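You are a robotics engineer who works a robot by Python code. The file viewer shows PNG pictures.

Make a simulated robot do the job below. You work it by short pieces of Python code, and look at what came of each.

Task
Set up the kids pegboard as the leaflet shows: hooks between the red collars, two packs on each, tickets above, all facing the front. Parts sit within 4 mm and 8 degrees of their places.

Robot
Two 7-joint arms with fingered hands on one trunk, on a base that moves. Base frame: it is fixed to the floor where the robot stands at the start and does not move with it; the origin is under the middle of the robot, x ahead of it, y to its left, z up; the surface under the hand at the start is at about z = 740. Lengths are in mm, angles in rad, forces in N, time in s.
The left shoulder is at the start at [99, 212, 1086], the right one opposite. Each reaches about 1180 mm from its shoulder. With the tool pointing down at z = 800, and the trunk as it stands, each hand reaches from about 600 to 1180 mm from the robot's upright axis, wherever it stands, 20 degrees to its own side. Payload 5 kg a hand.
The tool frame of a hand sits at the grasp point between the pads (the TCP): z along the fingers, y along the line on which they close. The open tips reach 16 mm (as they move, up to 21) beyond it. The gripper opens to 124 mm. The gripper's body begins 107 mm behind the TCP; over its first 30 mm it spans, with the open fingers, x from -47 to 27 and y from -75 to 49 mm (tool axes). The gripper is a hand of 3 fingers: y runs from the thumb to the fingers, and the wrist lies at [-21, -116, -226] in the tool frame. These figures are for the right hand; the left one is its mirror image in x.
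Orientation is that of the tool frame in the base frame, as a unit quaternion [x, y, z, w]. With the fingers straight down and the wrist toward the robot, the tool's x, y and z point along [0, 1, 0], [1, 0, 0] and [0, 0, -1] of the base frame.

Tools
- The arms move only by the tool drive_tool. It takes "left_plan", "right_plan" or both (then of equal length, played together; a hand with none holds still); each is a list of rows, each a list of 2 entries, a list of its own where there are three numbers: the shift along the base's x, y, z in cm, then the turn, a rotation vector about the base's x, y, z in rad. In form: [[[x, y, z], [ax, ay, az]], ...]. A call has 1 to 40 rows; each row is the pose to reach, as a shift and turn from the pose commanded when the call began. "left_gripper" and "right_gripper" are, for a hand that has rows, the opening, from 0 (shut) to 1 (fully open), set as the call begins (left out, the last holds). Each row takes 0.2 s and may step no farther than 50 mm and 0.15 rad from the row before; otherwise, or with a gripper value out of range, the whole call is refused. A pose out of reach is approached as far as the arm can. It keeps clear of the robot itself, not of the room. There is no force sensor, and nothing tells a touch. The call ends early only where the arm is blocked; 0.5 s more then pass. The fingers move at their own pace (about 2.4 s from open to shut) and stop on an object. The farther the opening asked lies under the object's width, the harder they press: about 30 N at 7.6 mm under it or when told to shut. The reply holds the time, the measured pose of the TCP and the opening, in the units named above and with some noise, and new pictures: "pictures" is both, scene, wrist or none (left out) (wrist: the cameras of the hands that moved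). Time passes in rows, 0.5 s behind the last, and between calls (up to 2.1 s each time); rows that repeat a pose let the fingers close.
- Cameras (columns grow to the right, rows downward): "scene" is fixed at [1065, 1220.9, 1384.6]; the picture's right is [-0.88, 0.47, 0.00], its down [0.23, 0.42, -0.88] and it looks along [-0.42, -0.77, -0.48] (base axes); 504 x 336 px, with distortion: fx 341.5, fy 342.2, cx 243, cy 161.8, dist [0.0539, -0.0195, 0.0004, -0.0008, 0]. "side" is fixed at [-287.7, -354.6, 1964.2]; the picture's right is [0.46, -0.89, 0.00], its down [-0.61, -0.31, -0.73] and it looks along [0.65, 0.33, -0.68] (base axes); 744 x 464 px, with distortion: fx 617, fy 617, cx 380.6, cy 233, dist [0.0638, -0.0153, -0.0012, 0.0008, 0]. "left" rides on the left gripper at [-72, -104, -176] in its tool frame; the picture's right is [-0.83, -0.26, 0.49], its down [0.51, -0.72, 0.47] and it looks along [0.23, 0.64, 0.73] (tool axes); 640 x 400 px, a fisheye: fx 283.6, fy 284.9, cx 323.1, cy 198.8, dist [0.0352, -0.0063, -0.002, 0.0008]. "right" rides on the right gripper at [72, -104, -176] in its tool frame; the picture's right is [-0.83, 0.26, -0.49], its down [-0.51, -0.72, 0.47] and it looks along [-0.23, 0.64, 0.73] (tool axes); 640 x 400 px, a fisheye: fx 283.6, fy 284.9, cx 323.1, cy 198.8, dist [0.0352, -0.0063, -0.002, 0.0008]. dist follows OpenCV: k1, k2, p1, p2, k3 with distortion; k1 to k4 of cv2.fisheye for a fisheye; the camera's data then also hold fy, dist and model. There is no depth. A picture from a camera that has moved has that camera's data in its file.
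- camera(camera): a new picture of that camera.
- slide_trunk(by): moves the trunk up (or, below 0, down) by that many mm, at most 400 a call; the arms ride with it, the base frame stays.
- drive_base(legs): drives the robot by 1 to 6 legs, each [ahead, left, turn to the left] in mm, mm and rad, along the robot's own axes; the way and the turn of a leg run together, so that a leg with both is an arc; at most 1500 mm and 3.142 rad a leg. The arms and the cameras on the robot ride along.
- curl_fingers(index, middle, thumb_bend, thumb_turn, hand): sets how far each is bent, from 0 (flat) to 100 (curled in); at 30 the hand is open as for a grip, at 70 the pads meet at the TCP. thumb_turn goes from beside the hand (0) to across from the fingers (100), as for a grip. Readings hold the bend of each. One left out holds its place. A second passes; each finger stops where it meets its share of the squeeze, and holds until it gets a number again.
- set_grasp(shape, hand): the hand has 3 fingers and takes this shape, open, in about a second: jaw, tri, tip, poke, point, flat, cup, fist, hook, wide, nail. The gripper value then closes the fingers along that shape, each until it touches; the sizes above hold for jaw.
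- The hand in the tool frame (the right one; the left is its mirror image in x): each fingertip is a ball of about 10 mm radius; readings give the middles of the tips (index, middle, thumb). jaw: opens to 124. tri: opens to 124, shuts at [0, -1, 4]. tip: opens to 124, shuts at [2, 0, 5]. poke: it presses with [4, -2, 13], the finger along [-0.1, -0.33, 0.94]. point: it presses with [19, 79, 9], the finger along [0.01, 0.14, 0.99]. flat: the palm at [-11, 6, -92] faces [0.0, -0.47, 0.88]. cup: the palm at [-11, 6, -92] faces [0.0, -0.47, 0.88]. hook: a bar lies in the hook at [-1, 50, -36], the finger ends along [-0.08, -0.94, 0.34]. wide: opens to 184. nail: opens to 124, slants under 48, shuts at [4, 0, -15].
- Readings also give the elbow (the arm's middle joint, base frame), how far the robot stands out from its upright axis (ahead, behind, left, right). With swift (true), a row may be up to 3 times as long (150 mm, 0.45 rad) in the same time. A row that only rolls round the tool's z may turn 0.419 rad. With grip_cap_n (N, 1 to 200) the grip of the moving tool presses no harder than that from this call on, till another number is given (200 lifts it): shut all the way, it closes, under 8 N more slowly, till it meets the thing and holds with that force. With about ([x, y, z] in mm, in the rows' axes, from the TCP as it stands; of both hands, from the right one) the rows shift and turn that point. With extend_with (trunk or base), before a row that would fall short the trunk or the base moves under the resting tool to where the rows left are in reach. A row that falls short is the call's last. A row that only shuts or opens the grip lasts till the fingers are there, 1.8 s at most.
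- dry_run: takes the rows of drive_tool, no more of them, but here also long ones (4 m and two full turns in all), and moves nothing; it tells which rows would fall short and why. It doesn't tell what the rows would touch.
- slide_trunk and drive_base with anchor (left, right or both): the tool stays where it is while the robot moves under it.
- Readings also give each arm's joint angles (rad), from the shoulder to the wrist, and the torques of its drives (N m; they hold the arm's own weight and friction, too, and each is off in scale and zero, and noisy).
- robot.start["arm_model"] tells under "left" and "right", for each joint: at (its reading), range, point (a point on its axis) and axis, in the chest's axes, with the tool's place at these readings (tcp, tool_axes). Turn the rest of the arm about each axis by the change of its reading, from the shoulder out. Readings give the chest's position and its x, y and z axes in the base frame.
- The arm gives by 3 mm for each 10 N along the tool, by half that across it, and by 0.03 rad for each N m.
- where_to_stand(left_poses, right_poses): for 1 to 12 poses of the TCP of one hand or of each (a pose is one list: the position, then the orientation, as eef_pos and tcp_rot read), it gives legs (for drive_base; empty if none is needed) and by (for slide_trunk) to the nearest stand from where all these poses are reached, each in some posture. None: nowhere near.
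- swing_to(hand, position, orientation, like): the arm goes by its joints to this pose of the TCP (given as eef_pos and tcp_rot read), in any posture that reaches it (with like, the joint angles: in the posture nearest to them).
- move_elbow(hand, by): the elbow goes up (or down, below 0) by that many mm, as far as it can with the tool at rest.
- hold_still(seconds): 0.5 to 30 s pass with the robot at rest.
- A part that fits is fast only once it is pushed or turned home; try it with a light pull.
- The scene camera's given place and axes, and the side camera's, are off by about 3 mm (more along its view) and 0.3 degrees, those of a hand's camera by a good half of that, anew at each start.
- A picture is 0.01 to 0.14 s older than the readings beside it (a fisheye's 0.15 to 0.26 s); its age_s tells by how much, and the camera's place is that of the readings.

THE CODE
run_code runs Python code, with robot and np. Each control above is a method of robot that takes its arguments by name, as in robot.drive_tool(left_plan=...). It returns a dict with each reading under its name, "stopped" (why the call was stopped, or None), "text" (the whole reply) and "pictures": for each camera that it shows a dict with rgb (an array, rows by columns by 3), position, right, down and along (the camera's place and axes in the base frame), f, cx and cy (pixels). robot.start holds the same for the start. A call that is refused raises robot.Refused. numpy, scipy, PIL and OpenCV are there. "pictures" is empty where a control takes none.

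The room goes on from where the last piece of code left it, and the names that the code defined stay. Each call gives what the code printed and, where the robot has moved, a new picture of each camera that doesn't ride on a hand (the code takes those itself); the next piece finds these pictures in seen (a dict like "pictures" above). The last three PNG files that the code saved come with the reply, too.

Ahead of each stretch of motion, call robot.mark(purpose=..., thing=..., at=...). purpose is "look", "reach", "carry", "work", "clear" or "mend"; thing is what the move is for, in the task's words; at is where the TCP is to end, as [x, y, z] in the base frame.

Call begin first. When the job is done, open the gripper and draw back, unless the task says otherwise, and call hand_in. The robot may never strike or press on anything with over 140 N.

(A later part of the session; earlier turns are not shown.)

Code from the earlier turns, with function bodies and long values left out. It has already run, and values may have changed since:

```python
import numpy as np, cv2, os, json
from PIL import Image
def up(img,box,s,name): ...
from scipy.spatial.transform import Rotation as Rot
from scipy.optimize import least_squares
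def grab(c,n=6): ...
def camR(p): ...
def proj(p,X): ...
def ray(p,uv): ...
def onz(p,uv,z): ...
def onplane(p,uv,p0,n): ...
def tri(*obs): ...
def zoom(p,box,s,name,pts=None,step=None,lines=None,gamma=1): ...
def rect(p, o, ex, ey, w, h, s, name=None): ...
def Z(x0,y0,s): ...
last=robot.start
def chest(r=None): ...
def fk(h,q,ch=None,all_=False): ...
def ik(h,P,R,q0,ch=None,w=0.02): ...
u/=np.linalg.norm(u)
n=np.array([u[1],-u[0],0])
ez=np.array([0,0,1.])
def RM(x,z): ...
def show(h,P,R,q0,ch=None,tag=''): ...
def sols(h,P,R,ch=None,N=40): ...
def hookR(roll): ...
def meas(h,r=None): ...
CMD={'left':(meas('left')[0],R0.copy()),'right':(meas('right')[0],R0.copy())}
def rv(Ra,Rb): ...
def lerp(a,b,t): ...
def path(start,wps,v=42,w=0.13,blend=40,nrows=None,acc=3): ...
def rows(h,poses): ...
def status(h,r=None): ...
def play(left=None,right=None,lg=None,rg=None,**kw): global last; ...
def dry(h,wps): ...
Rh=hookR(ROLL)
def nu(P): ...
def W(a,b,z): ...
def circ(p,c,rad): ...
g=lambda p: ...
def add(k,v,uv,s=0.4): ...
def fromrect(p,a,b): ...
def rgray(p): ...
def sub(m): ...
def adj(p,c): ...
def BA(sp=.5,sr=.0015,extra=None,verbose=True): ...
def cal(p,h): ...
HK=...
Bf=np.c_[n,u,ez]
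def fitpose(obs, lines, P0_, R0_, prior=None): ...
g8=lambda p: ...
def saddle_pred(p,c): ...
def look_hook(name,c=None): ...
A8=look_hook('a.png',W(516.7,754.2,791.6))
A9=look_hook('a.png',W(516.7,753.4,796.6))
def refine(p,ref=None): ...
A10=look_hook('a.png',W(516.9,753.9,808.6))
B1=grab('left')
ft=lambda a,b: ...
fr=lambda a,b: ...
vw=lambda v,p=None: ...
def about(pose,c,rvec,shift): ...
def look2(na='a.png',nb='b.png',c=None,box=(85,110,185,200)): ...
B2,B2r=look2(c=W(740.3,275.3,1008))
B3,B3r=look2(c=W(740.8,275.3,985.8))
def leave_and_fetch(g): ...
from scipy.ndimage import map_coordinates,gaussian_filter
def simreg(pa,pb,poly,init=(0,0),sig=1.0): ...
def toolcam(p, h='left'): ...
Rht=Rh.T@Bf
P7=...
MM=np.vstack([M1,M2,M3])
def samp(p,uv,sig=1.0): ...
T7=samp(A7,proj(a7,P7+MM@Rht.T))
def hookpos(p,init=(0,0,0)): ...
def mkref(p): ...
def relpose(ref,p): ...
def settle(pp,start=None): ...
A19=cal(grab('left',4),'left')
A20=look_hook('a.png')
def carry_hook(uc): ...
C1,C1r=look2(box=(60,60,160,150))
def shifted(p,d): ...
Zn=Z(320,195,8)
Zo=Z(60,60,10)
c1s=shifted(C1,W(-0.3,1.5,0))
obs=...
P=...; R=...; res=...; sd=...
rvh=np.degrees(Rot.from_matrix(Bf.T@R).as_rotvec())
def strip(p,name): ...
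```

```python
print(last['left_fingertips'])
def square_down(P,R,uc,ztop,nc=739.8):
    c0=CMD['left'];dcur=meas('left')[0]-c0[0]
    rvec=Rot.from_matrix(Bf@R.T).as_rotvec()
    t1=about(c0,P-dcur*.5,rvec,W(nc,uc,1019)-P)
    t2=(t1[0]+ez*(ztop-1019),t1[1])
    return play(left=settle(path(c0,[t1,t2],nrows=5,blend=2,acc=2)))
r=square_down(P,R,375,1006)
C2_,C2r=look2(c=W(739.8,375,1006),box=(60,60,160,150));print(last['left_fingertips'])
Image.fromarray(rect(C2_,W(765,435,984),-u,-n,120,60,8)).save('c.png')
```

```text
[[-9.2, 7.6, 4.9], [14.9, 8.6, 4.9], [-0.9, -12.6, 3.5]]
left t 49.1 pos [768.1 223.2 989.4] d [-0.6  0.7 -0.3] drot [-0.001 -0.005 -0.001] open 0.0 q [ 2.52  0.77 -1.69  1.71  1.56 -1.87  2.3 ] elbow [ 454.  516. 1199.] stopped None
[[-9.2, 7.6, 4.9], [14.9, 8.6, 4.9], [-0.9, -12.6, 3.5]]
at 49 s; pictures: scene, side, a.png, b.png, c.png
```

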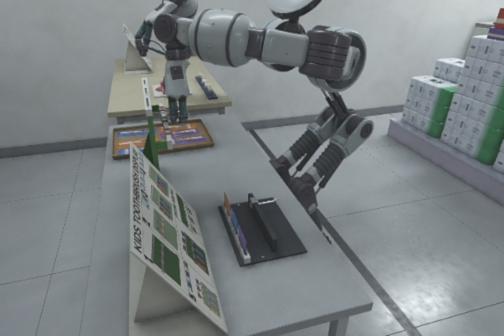

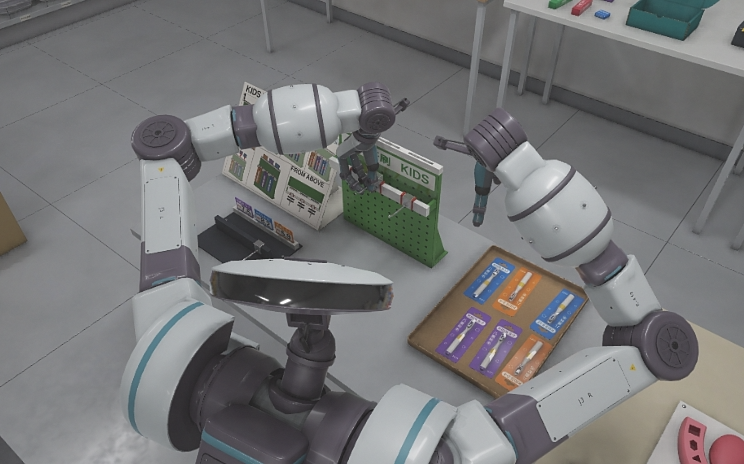

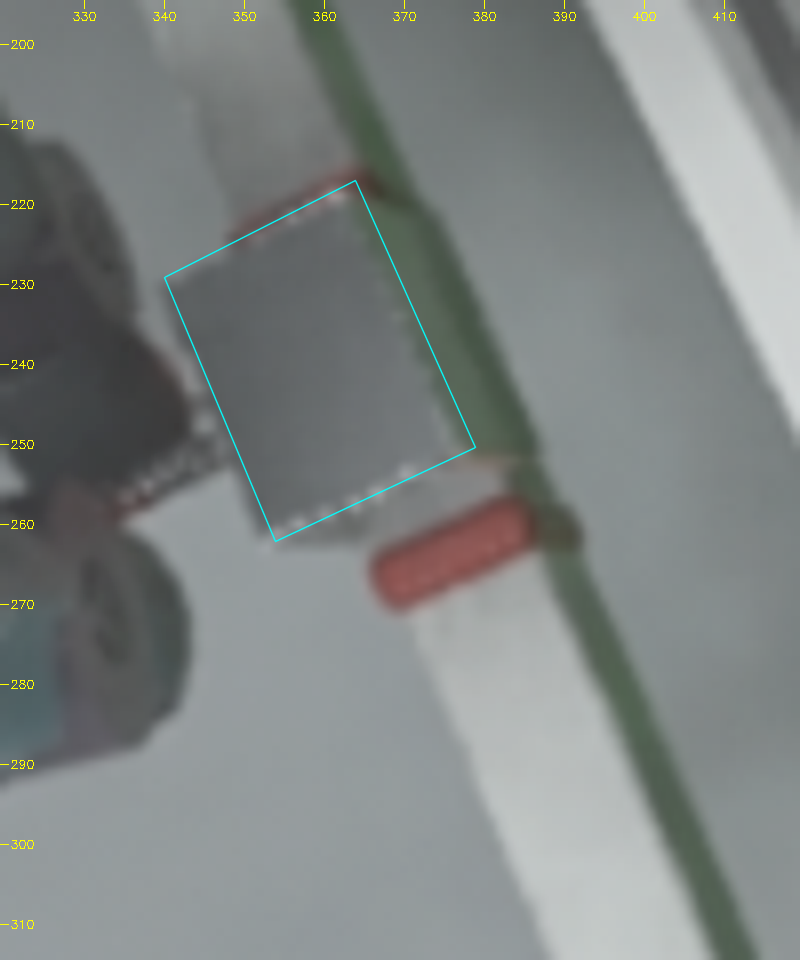

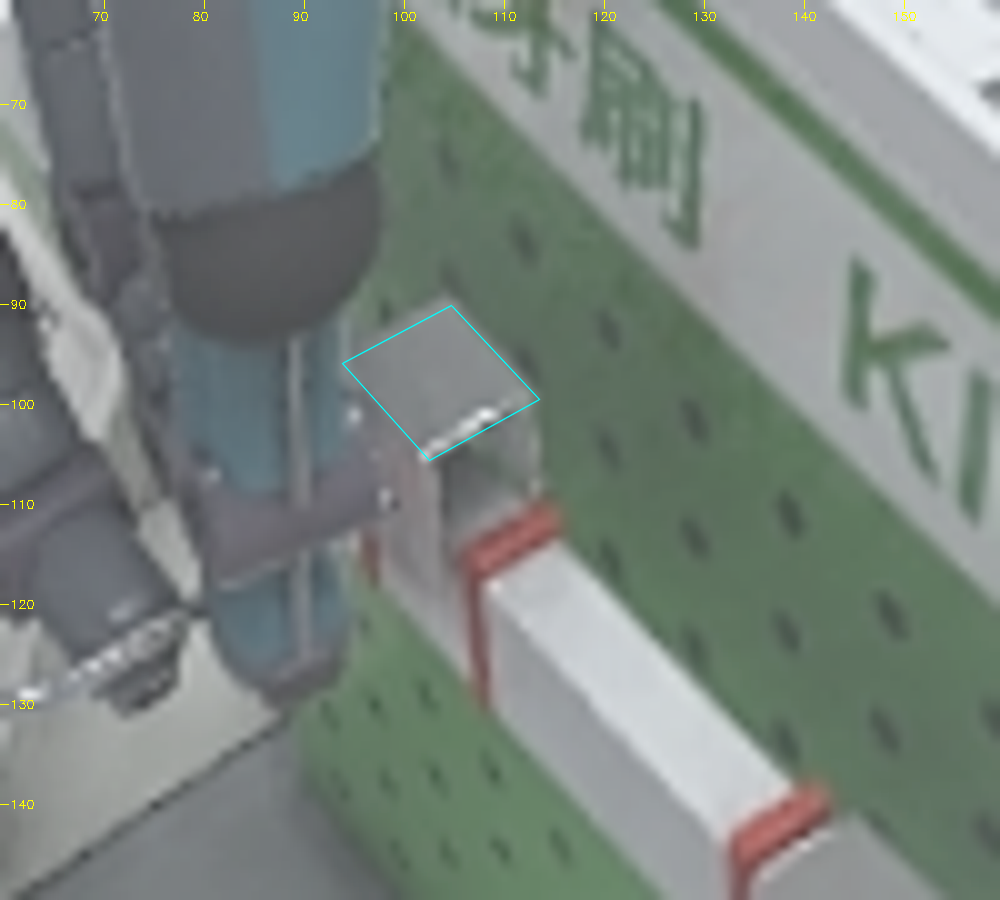

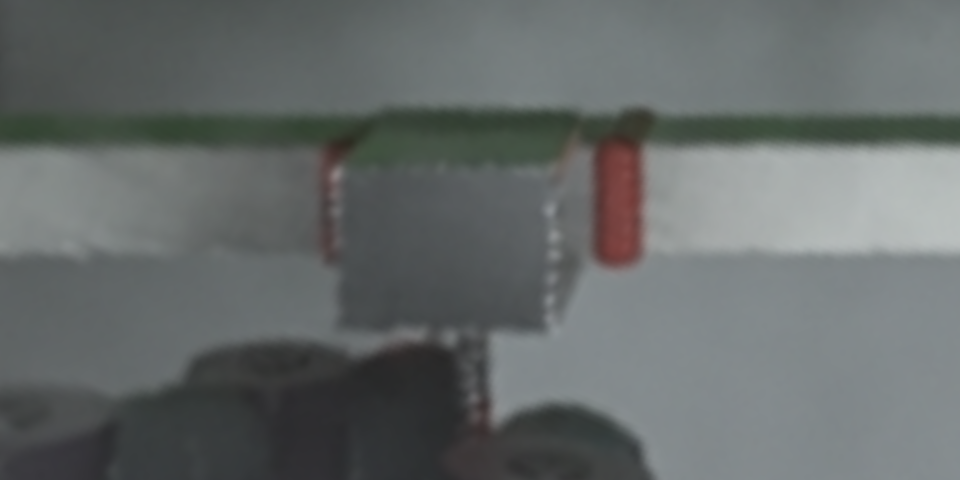

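```python
c0=CMD['left']
t1=(c0[0]+W(1.2,0,-6),c0[1]);t2=(c0[0]+W(1.2,0,-22),c0[1])
r=play(left=settle(path(c0,[t1,t2],nrows=4,blend=2,acc=2)))
C3,C3r=look2(c=W(740.8,375,985.8),box=(60,70,160,160));print(last['left_fingertips'])
Image.fromarray(rect(C3,W(765,435,985),-u,-n,120,60,8)).save('c.png')
```

```text
left t 50.2 pos [768.9 223.1 968.3] d [-0.9  0.9  0.6] drot [-0.001 -0.005 -0.001] open 0.0 q [ 2.5   0.77 -1.71  1.72  1.55 -1.84  2.31] elbow [ 451.  520. 1195.] stopped None
[[-9.2, 7.6, 4.9], [15.1, 8.9, 4.5], [-0.9, -12.6, 3.5]]
at 50 s; pictures: scene, side, a.png, b.png, c.png
```

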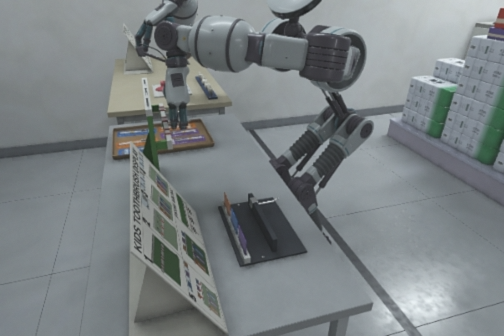

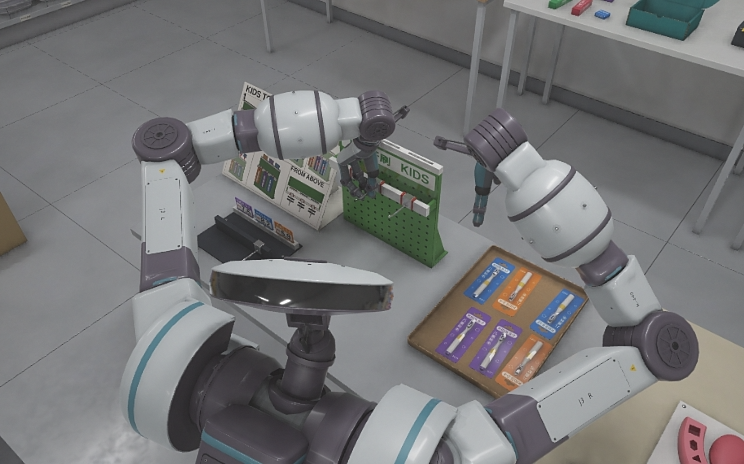

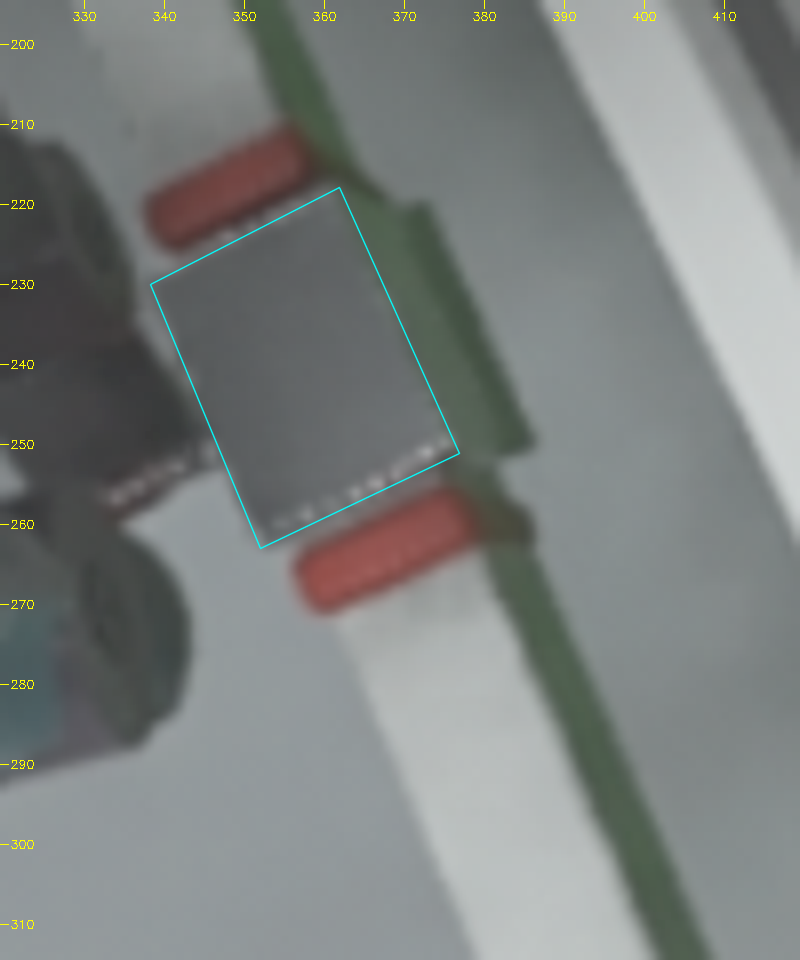

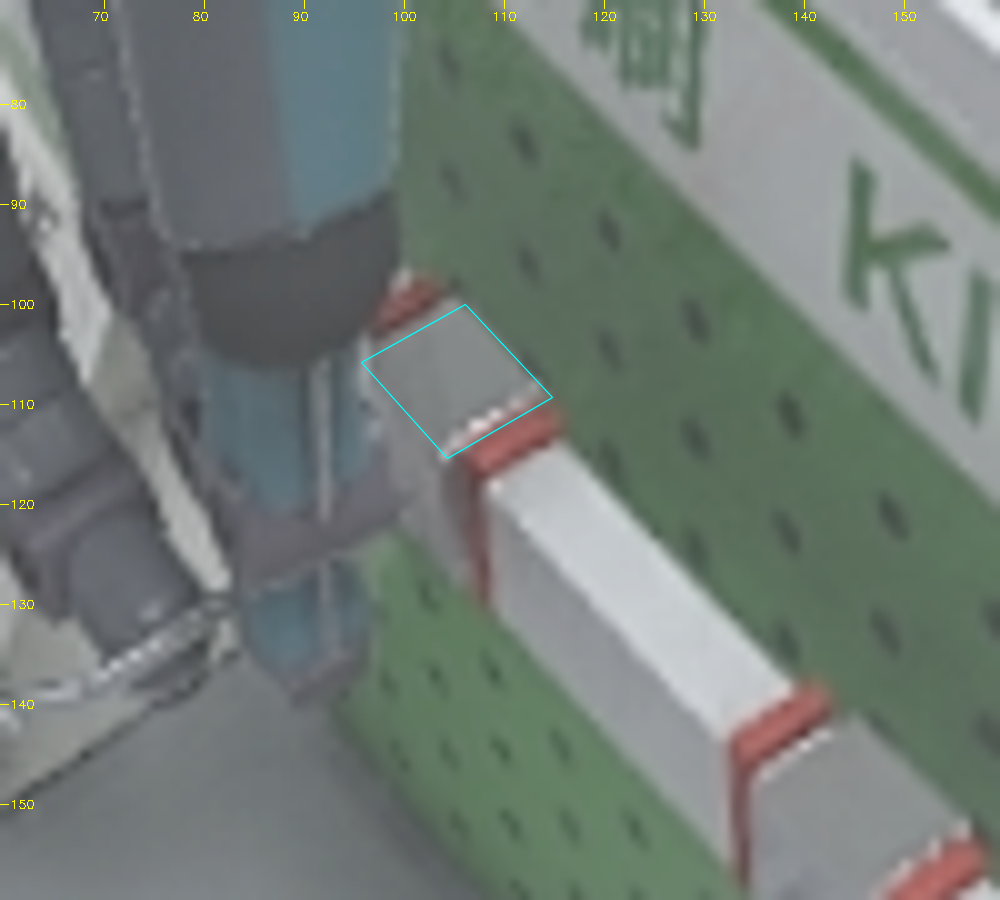

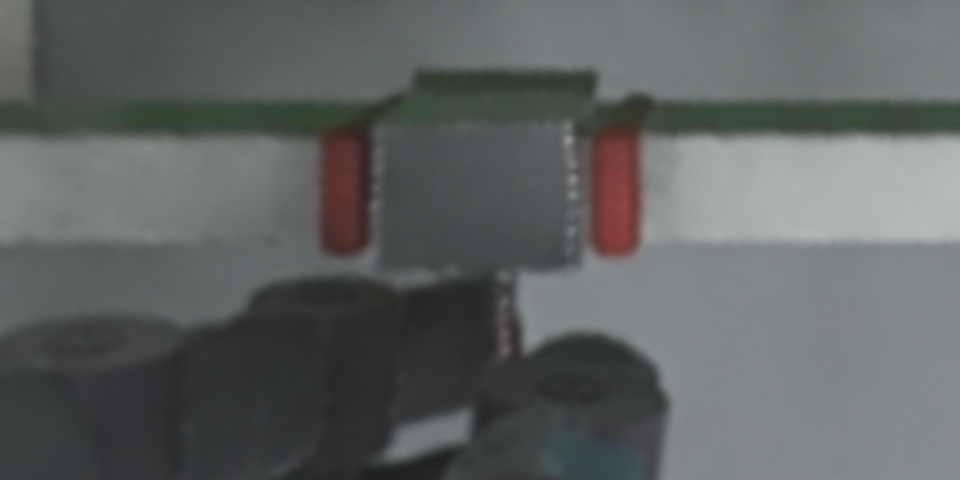

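```python
def release_left(g=0.17,thing='hook'):
    c0=CMD['left'];robot.mark(purpose='clear',thing=thing,at=(c0[0]-c0[1][:,2]*45).round().tolist())
    return play(left=[c0],lg=g)
r=release_left()
g3=W(482.8,606.8,777.0);c0=CMD['left']
robot.mark(purpose='reach',thing='hook',at=g3.round().tolist())
pp=path(c0,[(c0[0]-c0[1][:,2]*55-n*5,c0[1]),(W(570,540,1010),Rh),(g3-Rh[:,2]*80,Rh),(g3,Rh)],v=42,blend=[28,100,40])
r=play(left=settle(pp))
A21=look_hook('a.png',W(516.7,605.6,791.6));print(*hookpos(A21,(0,0,-2)))
zoom(vw('pr',grab('right',4)),(50,70,185,205),7,'b.png',gamma=.7)
```

```text
left t 51.6 pos [769.4 223.4 967.9] d [-0.4  1.2  0.2] drot [-0.001 -0.005 -0.001] open 20.6 q [ 2.5   0.77 -1.71  1.72  1.54 -1.84  2.31] elbow [ 449.  518. 1193.] stopped None
left t 55.3 pos [599.5 492.9 777.3] d [-0.2  1.3  0.3] drot [-0.002  0.001 -0.002] open 21.7 q [ 2.3   1.45 -1.81  2.05  1.24 -1.55  1.98] elbow [ 192.  683. 1089.] stopped None
[[-8.1, 20.0, 4.5], [15.1, 19.3, 4.3], [-0.7, -21.0, 3.7]] [63.0, 63.0, 63.0, 100.0] [20.76, -1.72, 19.05, 3.57, -0.79, 0.16, 0.01]
hook shift n,u,z [ 0.3  1.4 -2.7] yaw -0.021 rod in tool [-0.2  1.4  5.6] 1.3
at 55 s; pictures: scene, side, a.png, b.png
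```

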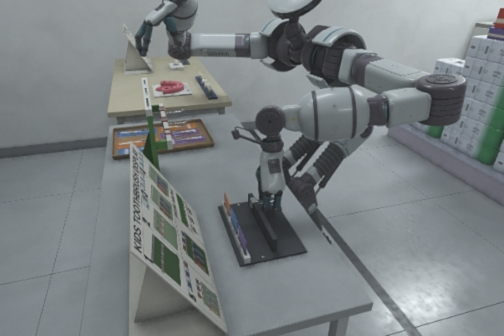

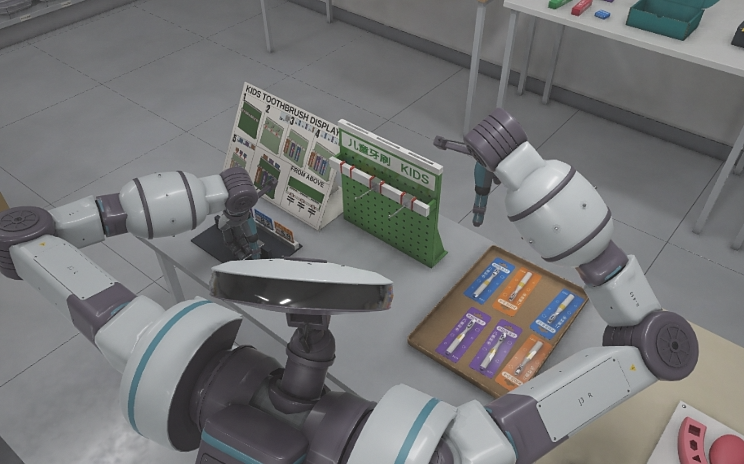

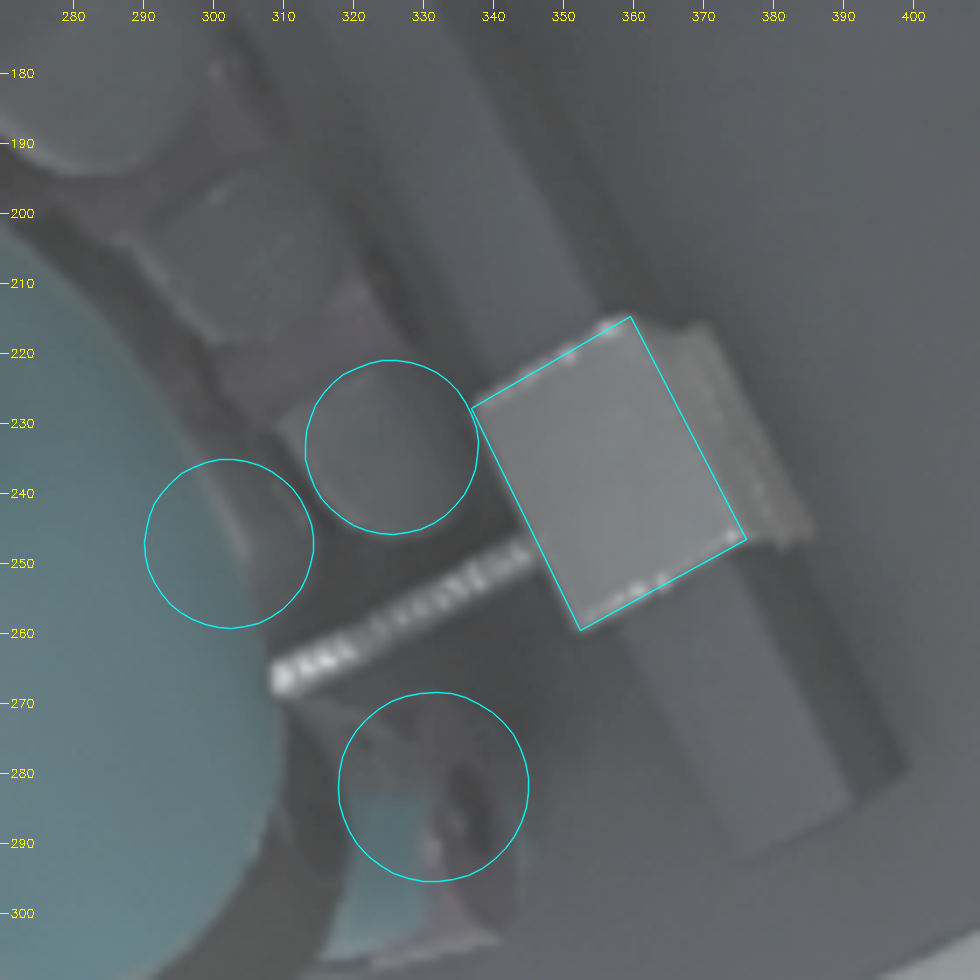

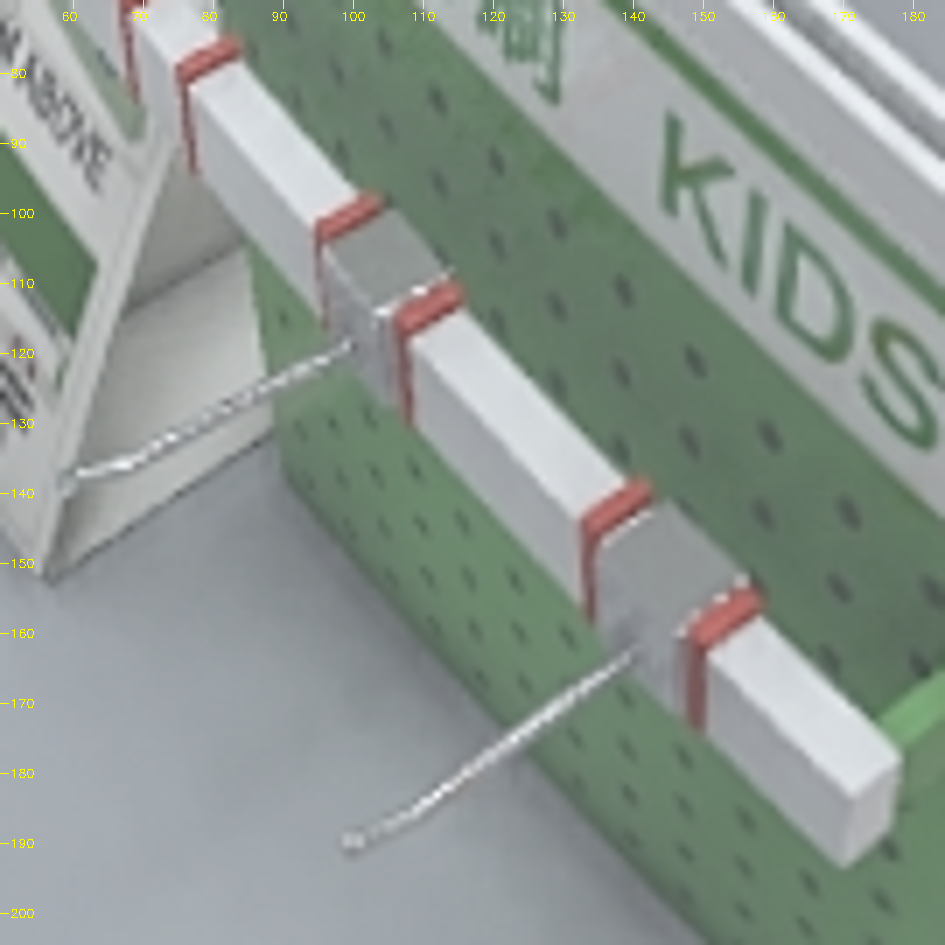

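```python
c0=CMD['left']
r=play(left=[(c0[0]+u*1.3,Rh)],lg=0,grip_cap_n=11)
A22=cal(grab('left',4),'left');print(*hookpos(A22),r['left_fingertips'])
robot.mark(purpose='carry',thing='hook',at=W(705,478,974).round().tolist())
c0=CMD['left']
r=play(left=settle(path(c0,[(c0[0]+ez*9,Rh)],nrows=2)))
A23=look_hook('a.png');print(*hookpos(A23,(0,0,-3)))
```

```text
left t 56.0 pos [599.5 493.5 776.3] d [-0.5  0.7 -0.7] drot [-0.002  0.001 -0.002] open 8.0 q [ 2.29  1.45 -1.81  2.05  1.24 -1.55  1.97] elbow [ 192.  683. 1089.] stopped None
hook shift n,u,z [-0.5  0.6 -1.8] yaw -0.021 rod in tool [0.6 0.3 5.1] 1.2 [[-8.2, 14.8, 5.5], [15.9, 11.8, 4.5], [0.3, -14.8, 3.5]]
left t 57.0 pos [599.8 494.5 785.5] d [-0.2  1.7 -0.5] drot [ 0.     0.001 -0.002] open 0.1 q [ 2.3   1.46 -1.79  2.05  1.25 -1.57  1.97] elbow [ 187.  683. 1089.] stopped None
[[-7.4, 9.2, 5.2], [15.6, 8.8, 5.2], [0.3, -10.8, 4.5]] [70.0, 70.0, 70.0, 100.0] [21.81, -2.59, 19.36, 3.88, -0.65, 0.14, 0.02]
hook shift n,u,z [-0.7  2.  -6.3] yaw 0.008 rod in tool [0.8 3.3 8.8] 1.4
at 57 s; pictures: scene, side, a.png
```

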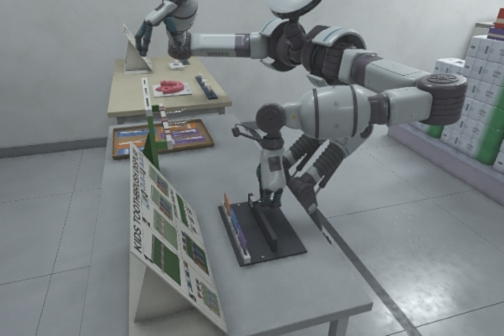

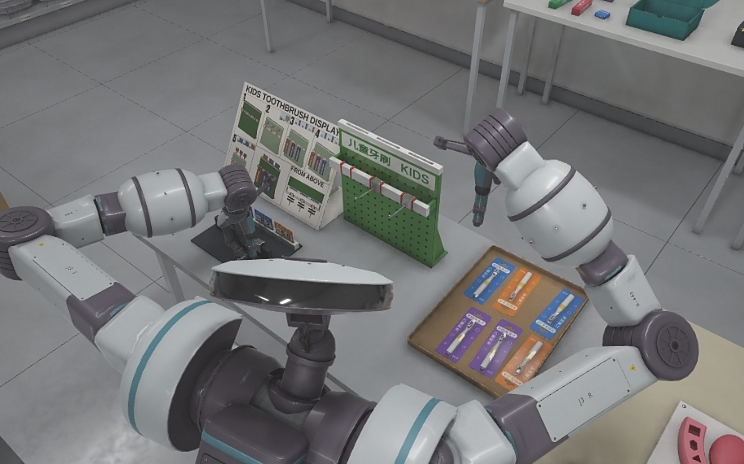

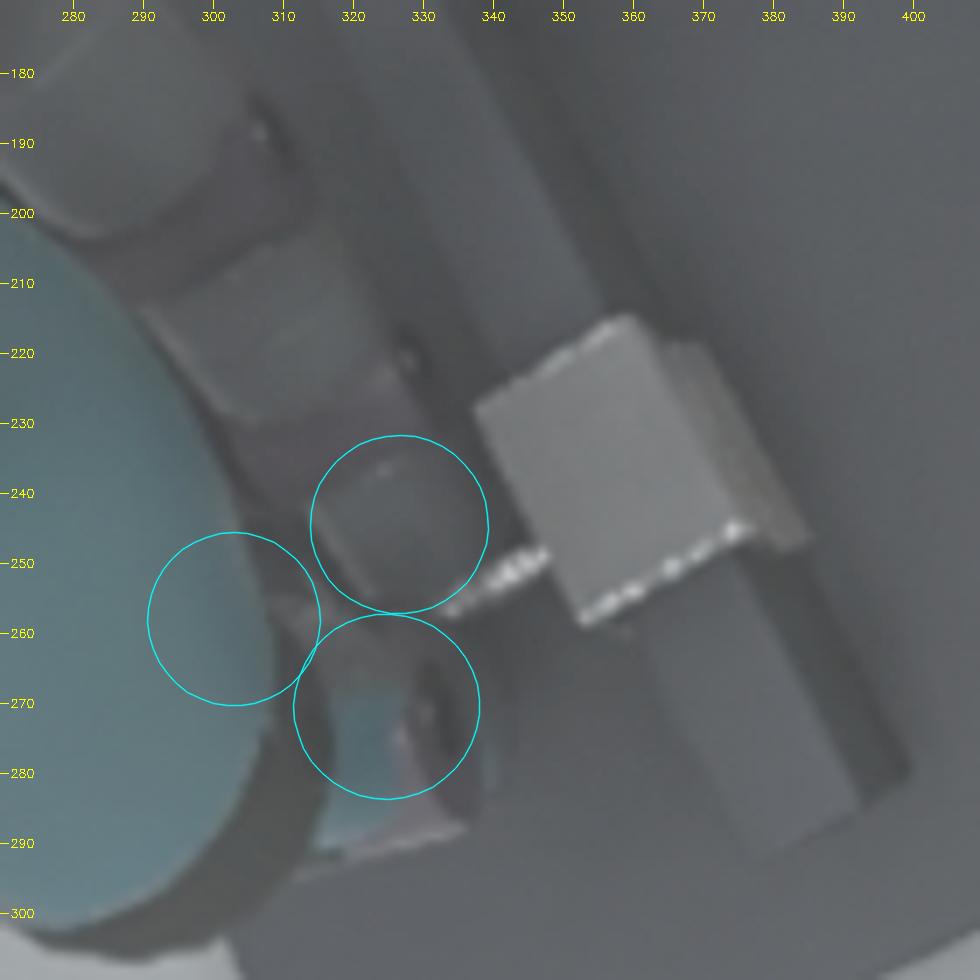

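```python
c0=CMD['left']
r=play(left=settle(path(c0,[(c0[0]+ez*9,Rh)],nrows=2)))
A24=look_hook('a.png');print(*hookpos(A24,(0,1,-5)))
sc6=cal(grab('scene',6),'scene');zoom(sc6,(235,175,305,235),14,'c.png',gamma=.6)
```

```text
left t 57.8 pos [600.1 493.4 795.5] d [0.1 0.6 0.5] drot [ 0.     0.001 -0.002] open 0.1 q [ 2.31  1.46 -1.78  2.05  1.26 -1.58  1.96] elbow [ 186.  682. 1090.] stopped None
[[-8.8, 8.9, 4.3], [15.6, 8.8, 5.2], [0.3, -10.8, 4.5]] [70.0, 70.0, 70.0, 100.0] [21.35, -2.47, 19.67, 3.64, -0.46, -0.04, 0.16]
hook shift n,u,z [ 0.1  2.3 -7.9] yaw -0.011 rod in tool [ 0.   4.1 10.2] 1.6
at 58 s; pictures: scene, side, a.png, c.png
```

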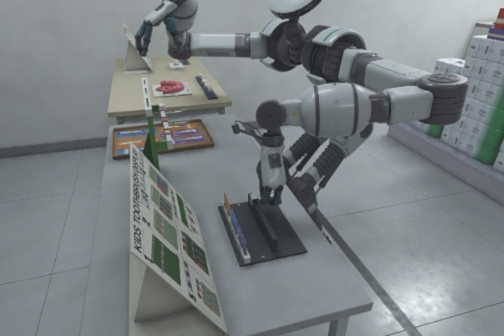

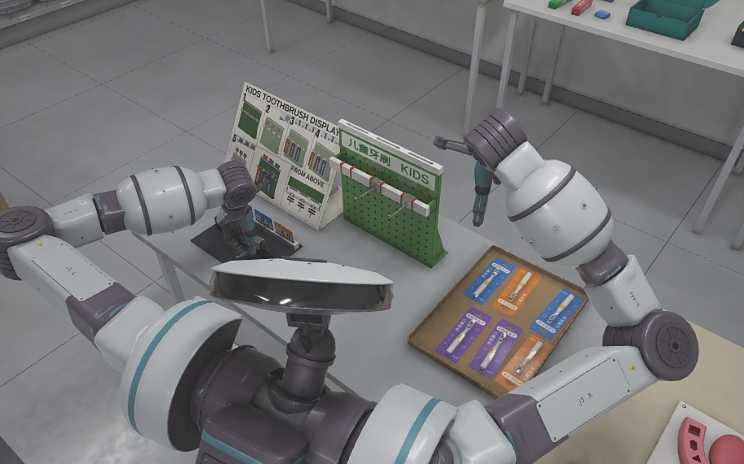

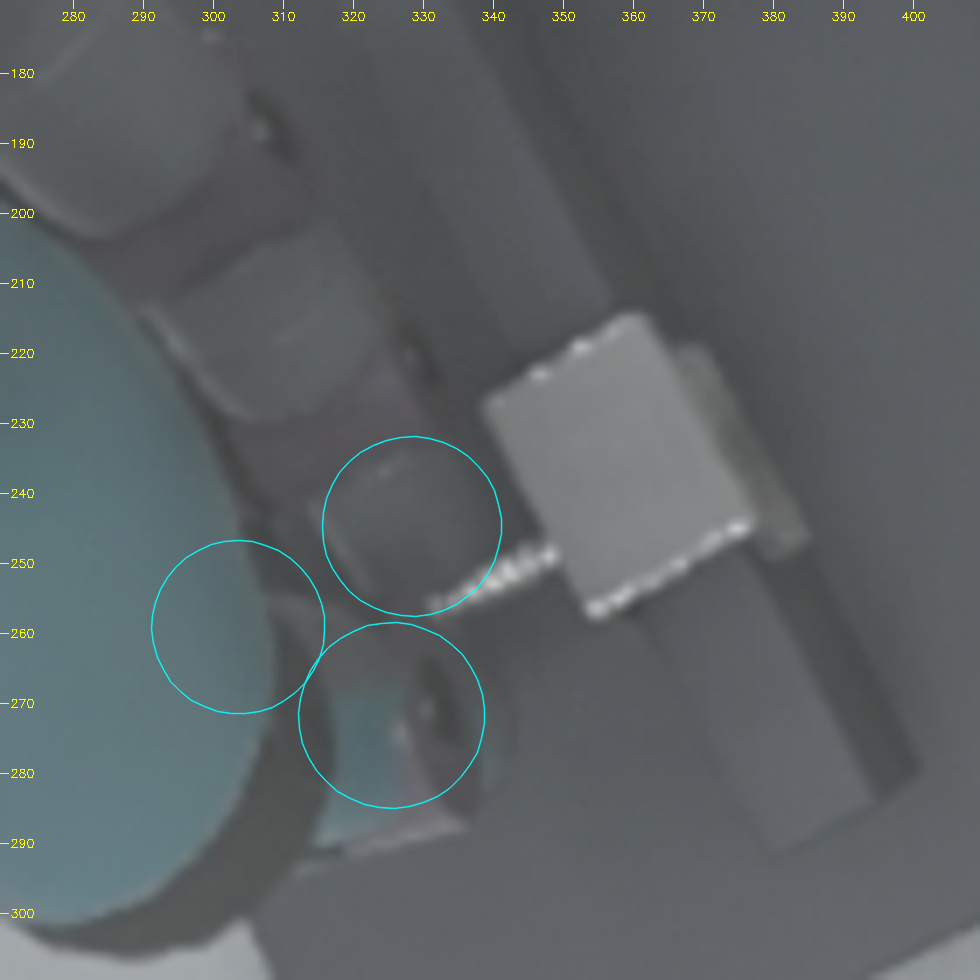

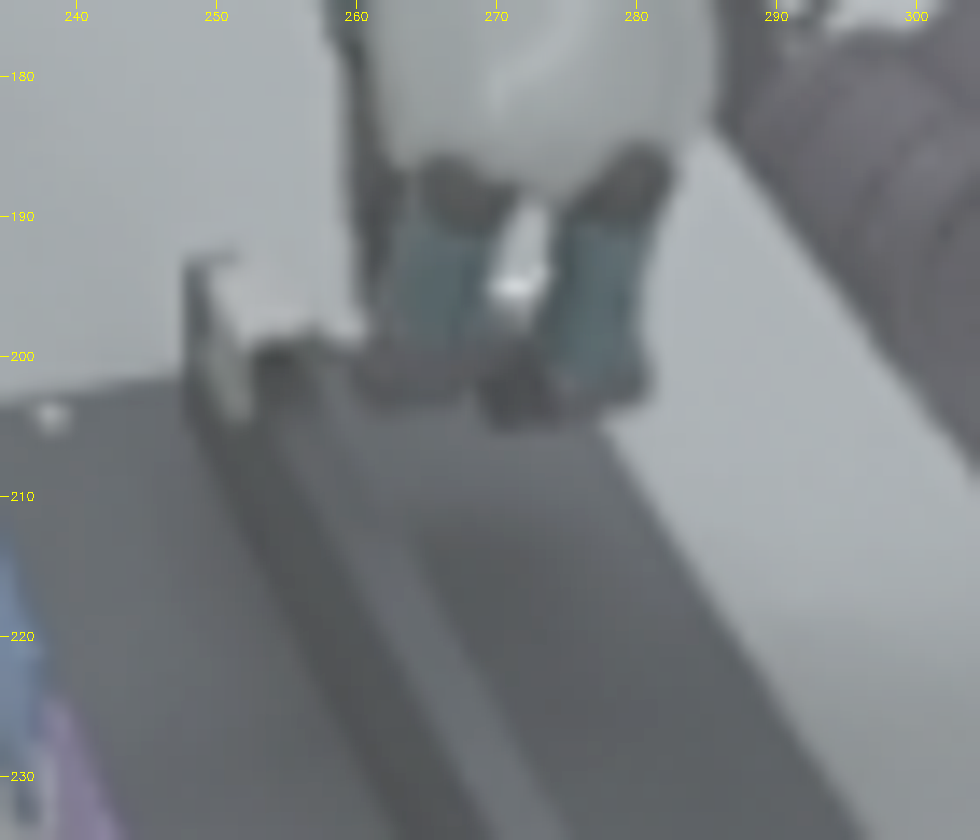

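```python
def hookfull(p,x0=None):
    q=toolcam(p);im=gaussian_filter(g8(p).astype(float),1.0)
    def f(x):
        R=Rht@Rot.from_rotvec(x[3:6]).as_matrix();uv=proj(q,P7+Rht@x[:3]+MM@R.T)
        return map_coordinates(im,[uv[:,1],uv[:,0]],order=1)*(1+x[6])+x[7]-T7
    s=least_squares(f,x0 if x0 is not None else [0,0,-3,0,0,0,0,0],x_scale=[1,1,3,.05,.05,.02,.1,10],loss='soft_l1',f_scale=3)
    R=Rht@Rot.from_rotvec(s.x[3:6]).as_matrix()
    return 'rpy',np.degrees(s.x[3:6]).round(1),'rod at index/thumb/middle',[(P7+Rht@s.x[:3]+R@[-34+a,0,-17.7]).round(1)[1:].tolist() for a in (8.5,0,-16)],round(np.median(abs(s.fun)),1)
for k,p in [('A8',A8),('A9',A9),('A10',A10),('A19',A19),('A20',A20),('A21',A21),('A23',A23),('A24',A24)]: print(k,*hookfull(p))
```

```text
A8 rpy [ 0.5 -0.9 -0.7] rod at index/thumb/middle [[-0.3, 6.2], [-0.2, 6.3], [0.1, 6.5]] 0.9
A9 rpy [-0.2  0.4  0.3] rod at index/thumb/middle [[0.4, 6.4], [0.4, 6.3], [0.3, 6.2]] 1.1
A10 rpy [0.4 1.3 0.2] rod at index/thumb/middle [[0.5, 7.1], [0.5, 6.9], [0.3, 6.6]] 1.1
A19 rpy [-0.8  2.1 -2.8] rod at index/thumb/middle [[-0.4, 4.7], [-0.2, 4.3], [0.4, 3.5]] 1.0
A20 rpy [-2.1  1.7 -2.7] rod at index/thumb/middle [[-1.1, 4.7], [-0.8, 4.3], [-0.2, 3.6]] 1.2
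A21 rpy [ 1.   0.6 -1.4] rod at index/thumb/middle [[2.3, 5.2], [2.5, 5.1], [2.8, 4.8]] 1.3
A23 rpy [-2.   3.7  0.9] rod at index/thumb/middle [[0.6, 5.6], [0.3, 5.2], [-0.3, 4.3]] 1.5
A24 rpy [ 1.9 10.4 -0.3] rod at index/thumb/middle [[4.4, 7.8], [3.9, 6.3], [2.9, 3.6]] 1.7
at 58 s; pictures: none, as the robot has not moved
```

```python
c0=CMD['left']
robot.mark(purpose='mend',thing='hook',at=(c0[0]-ez*18).round().tolist())
r=play(left=settle(path(c0,[(c0[0]-ez*17.5,Rh)],nrows=3)))
A25=look_hook('a.png');print(*hookpos(A25,(0,1,-3)));print(*hookfull(A25))
```

```text
left t 58.7 pos [599.4 493.  777.1] d [-0.6  0.2 -0.4] drot [-0.002  0.001 -0.002] open 0.6 q [ 2.33  1.45 -1.84  2.04  1.25 -1.55  1.97] elbow [ 190.  682. 1092.] stopped None
[[-8.9, 8.8, 4.6], [14.6, 7.8, 5.2], [0.3, -10.8, 3.1]] [70.0, 70.0, 69.0, 100.0] [21.83, -3.53, 19.28, 4.27, -0.79, 0.36, 0.11]
hook shift n,u,z [-0.4  2.7 -5.2] yaw -0.005 rod in tool [0.5 3.5 7.6] 2.1
rpy [-3.3  3.4  1.1] rod at index/thumb/middle [[0.4, 4.5], [0.1, 4.1], [-0.5, 3.3]] 1.8
at 59 s; pictures: scene, side, a.png
```

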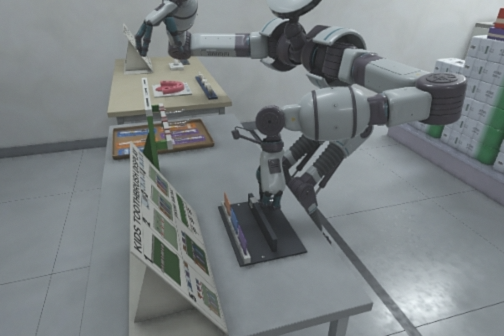

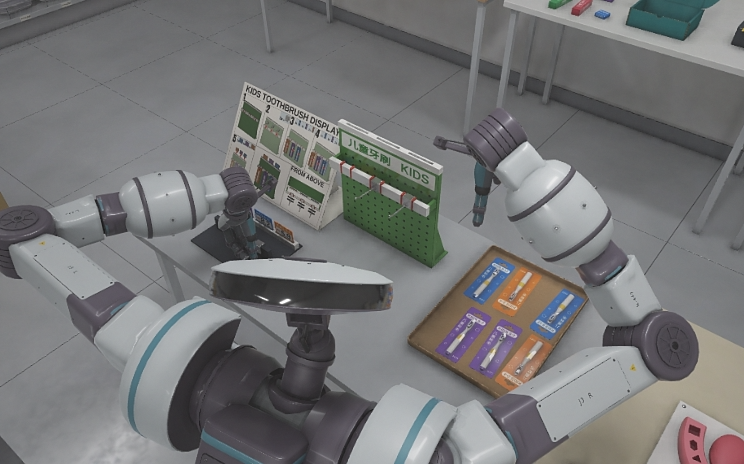

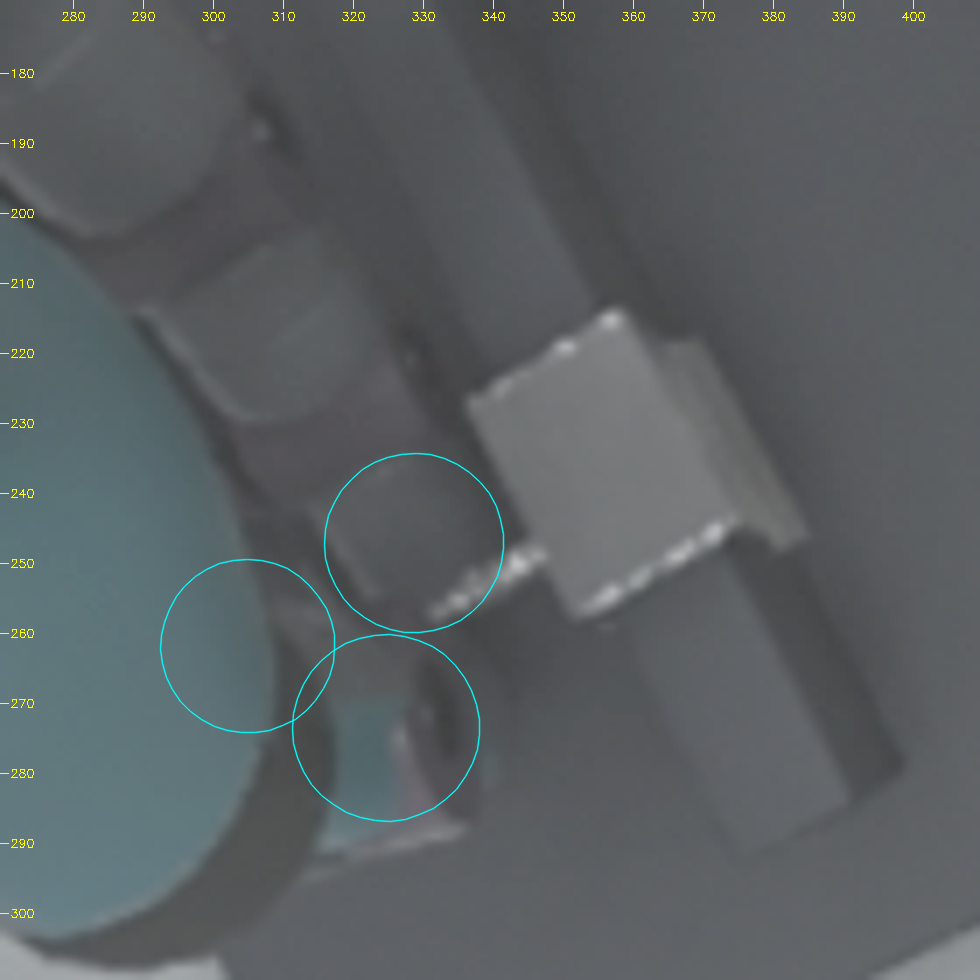

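```python
robot.mark(purpose='carry',thing='hook',at=W(705,478,974).round().tolist())
c0=CMD['left'];Cs=W(516.7,606,782)
t1=about(c0,Cs,u*np.radians(-3),W(-0.3,0,7));t2=(t1[0]+ez*12,t1[1])
r=play(left=settle(path(c0,[t1,t2],nrows=4,blend=2,acc=2)))
A26=look_hook('a.png');print(*hookpos(A26,(0,1,-3)));print(*hookfull(A26))
```

```text
left t 59.9 pos [599.8 494.7 795. ] d [-0.2  1.9  0.3] drot [-0.     0.    -0.001] open 0.7 q [ 2.34  1.48 -1.82  2.07  1.24 -1.54  1.97] elbow [ 174.  688. 1094.] stopped None
[[-8.8, 8.7, 5.3], [14.9, 7.5, 4.4], [0.3, -10.8, 3.1]] [70.0, 70.0, 69.0, 100.0] [21.01, -4.25, 19.0, 2.83, -0.67, 0.17, 0.05]
hook shift n,u,z [-0.4  2.2 -7.4] yaw 0.012 rod in tool [0.5 3.8 9.8] 2.1
rpy [-1.9  5.1  0.5] rod at index/thumb/middle [[1.0, 5.6], [0.7, 4.9], [0.1, 3.6]] 1.9
at 60 s; pictures: scene, side, a.png
```

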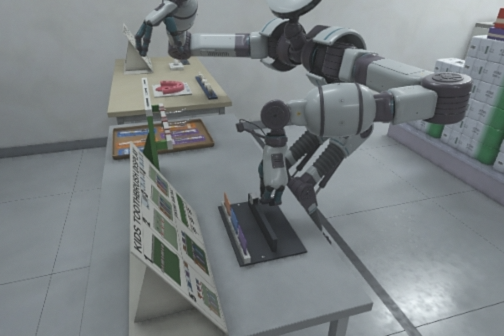

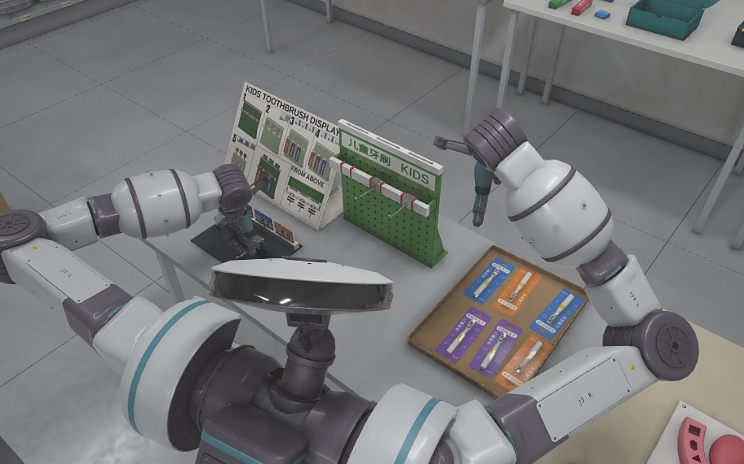

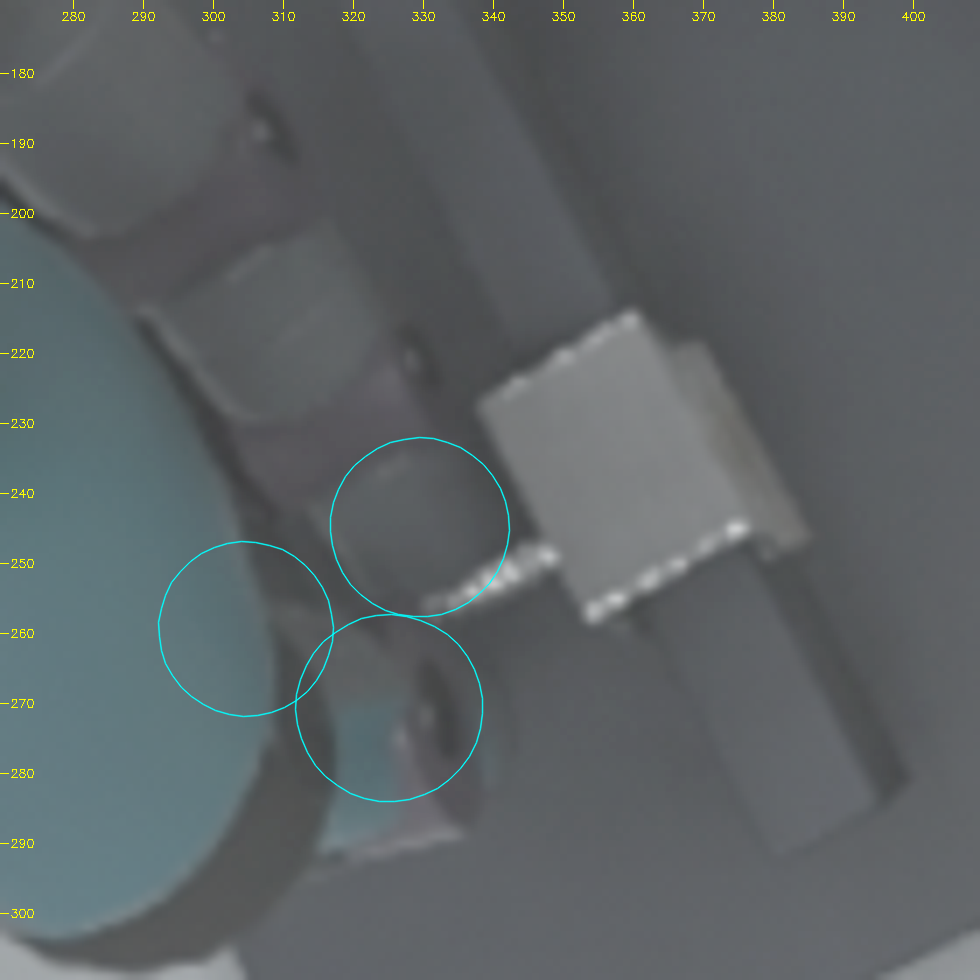

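```python
c0=CMD['left'];Rc=c0[1];hov=W(706.5,477.5,1018)
pp=[(c0[0]+ez*d,Rc) for d in (4,11)]
pp+=path(pp[-1],[(c0[0]+ez*65,Rc),(W(610,540,1030),Rc),(hov+ez*20,Rc),(hov,Rc)],v=36,blend=[35,100,18],acc=2)
r=play(left=settle(pp))
D1,D1r=look2(box=(40,30,140,120));print(r['left_fingertips'])
Image.fromarray(rect(D1,W(765,535,984),-u,-n,120,60,8)).save('c.png');strip(D1,'D1');
```

```text
left t 63.6 pos [ 791.7  319.5 1016.7] d [ 0.5  1.4 -1.3] drot [-0.     0.002 -0.003] open 0.0 q [ 2.56  0.9  -1.69  1.64  1.52 -1.81  2.05] elbow [ 407.  568. 1193.] stopped None
[[-8.8, 8.7, 5.3], [16.8, 6.1, 4.0], [-0.4, -12.2, 2.8]]
D1 collars [np.float64(499.2), np.float64(458.2), np.float64(391.7), np.float64(358.1), np.float64(299.5), np.float64(266.0)]
at 64 s; pictures: scene, side, a.png, b.png, c.png
```

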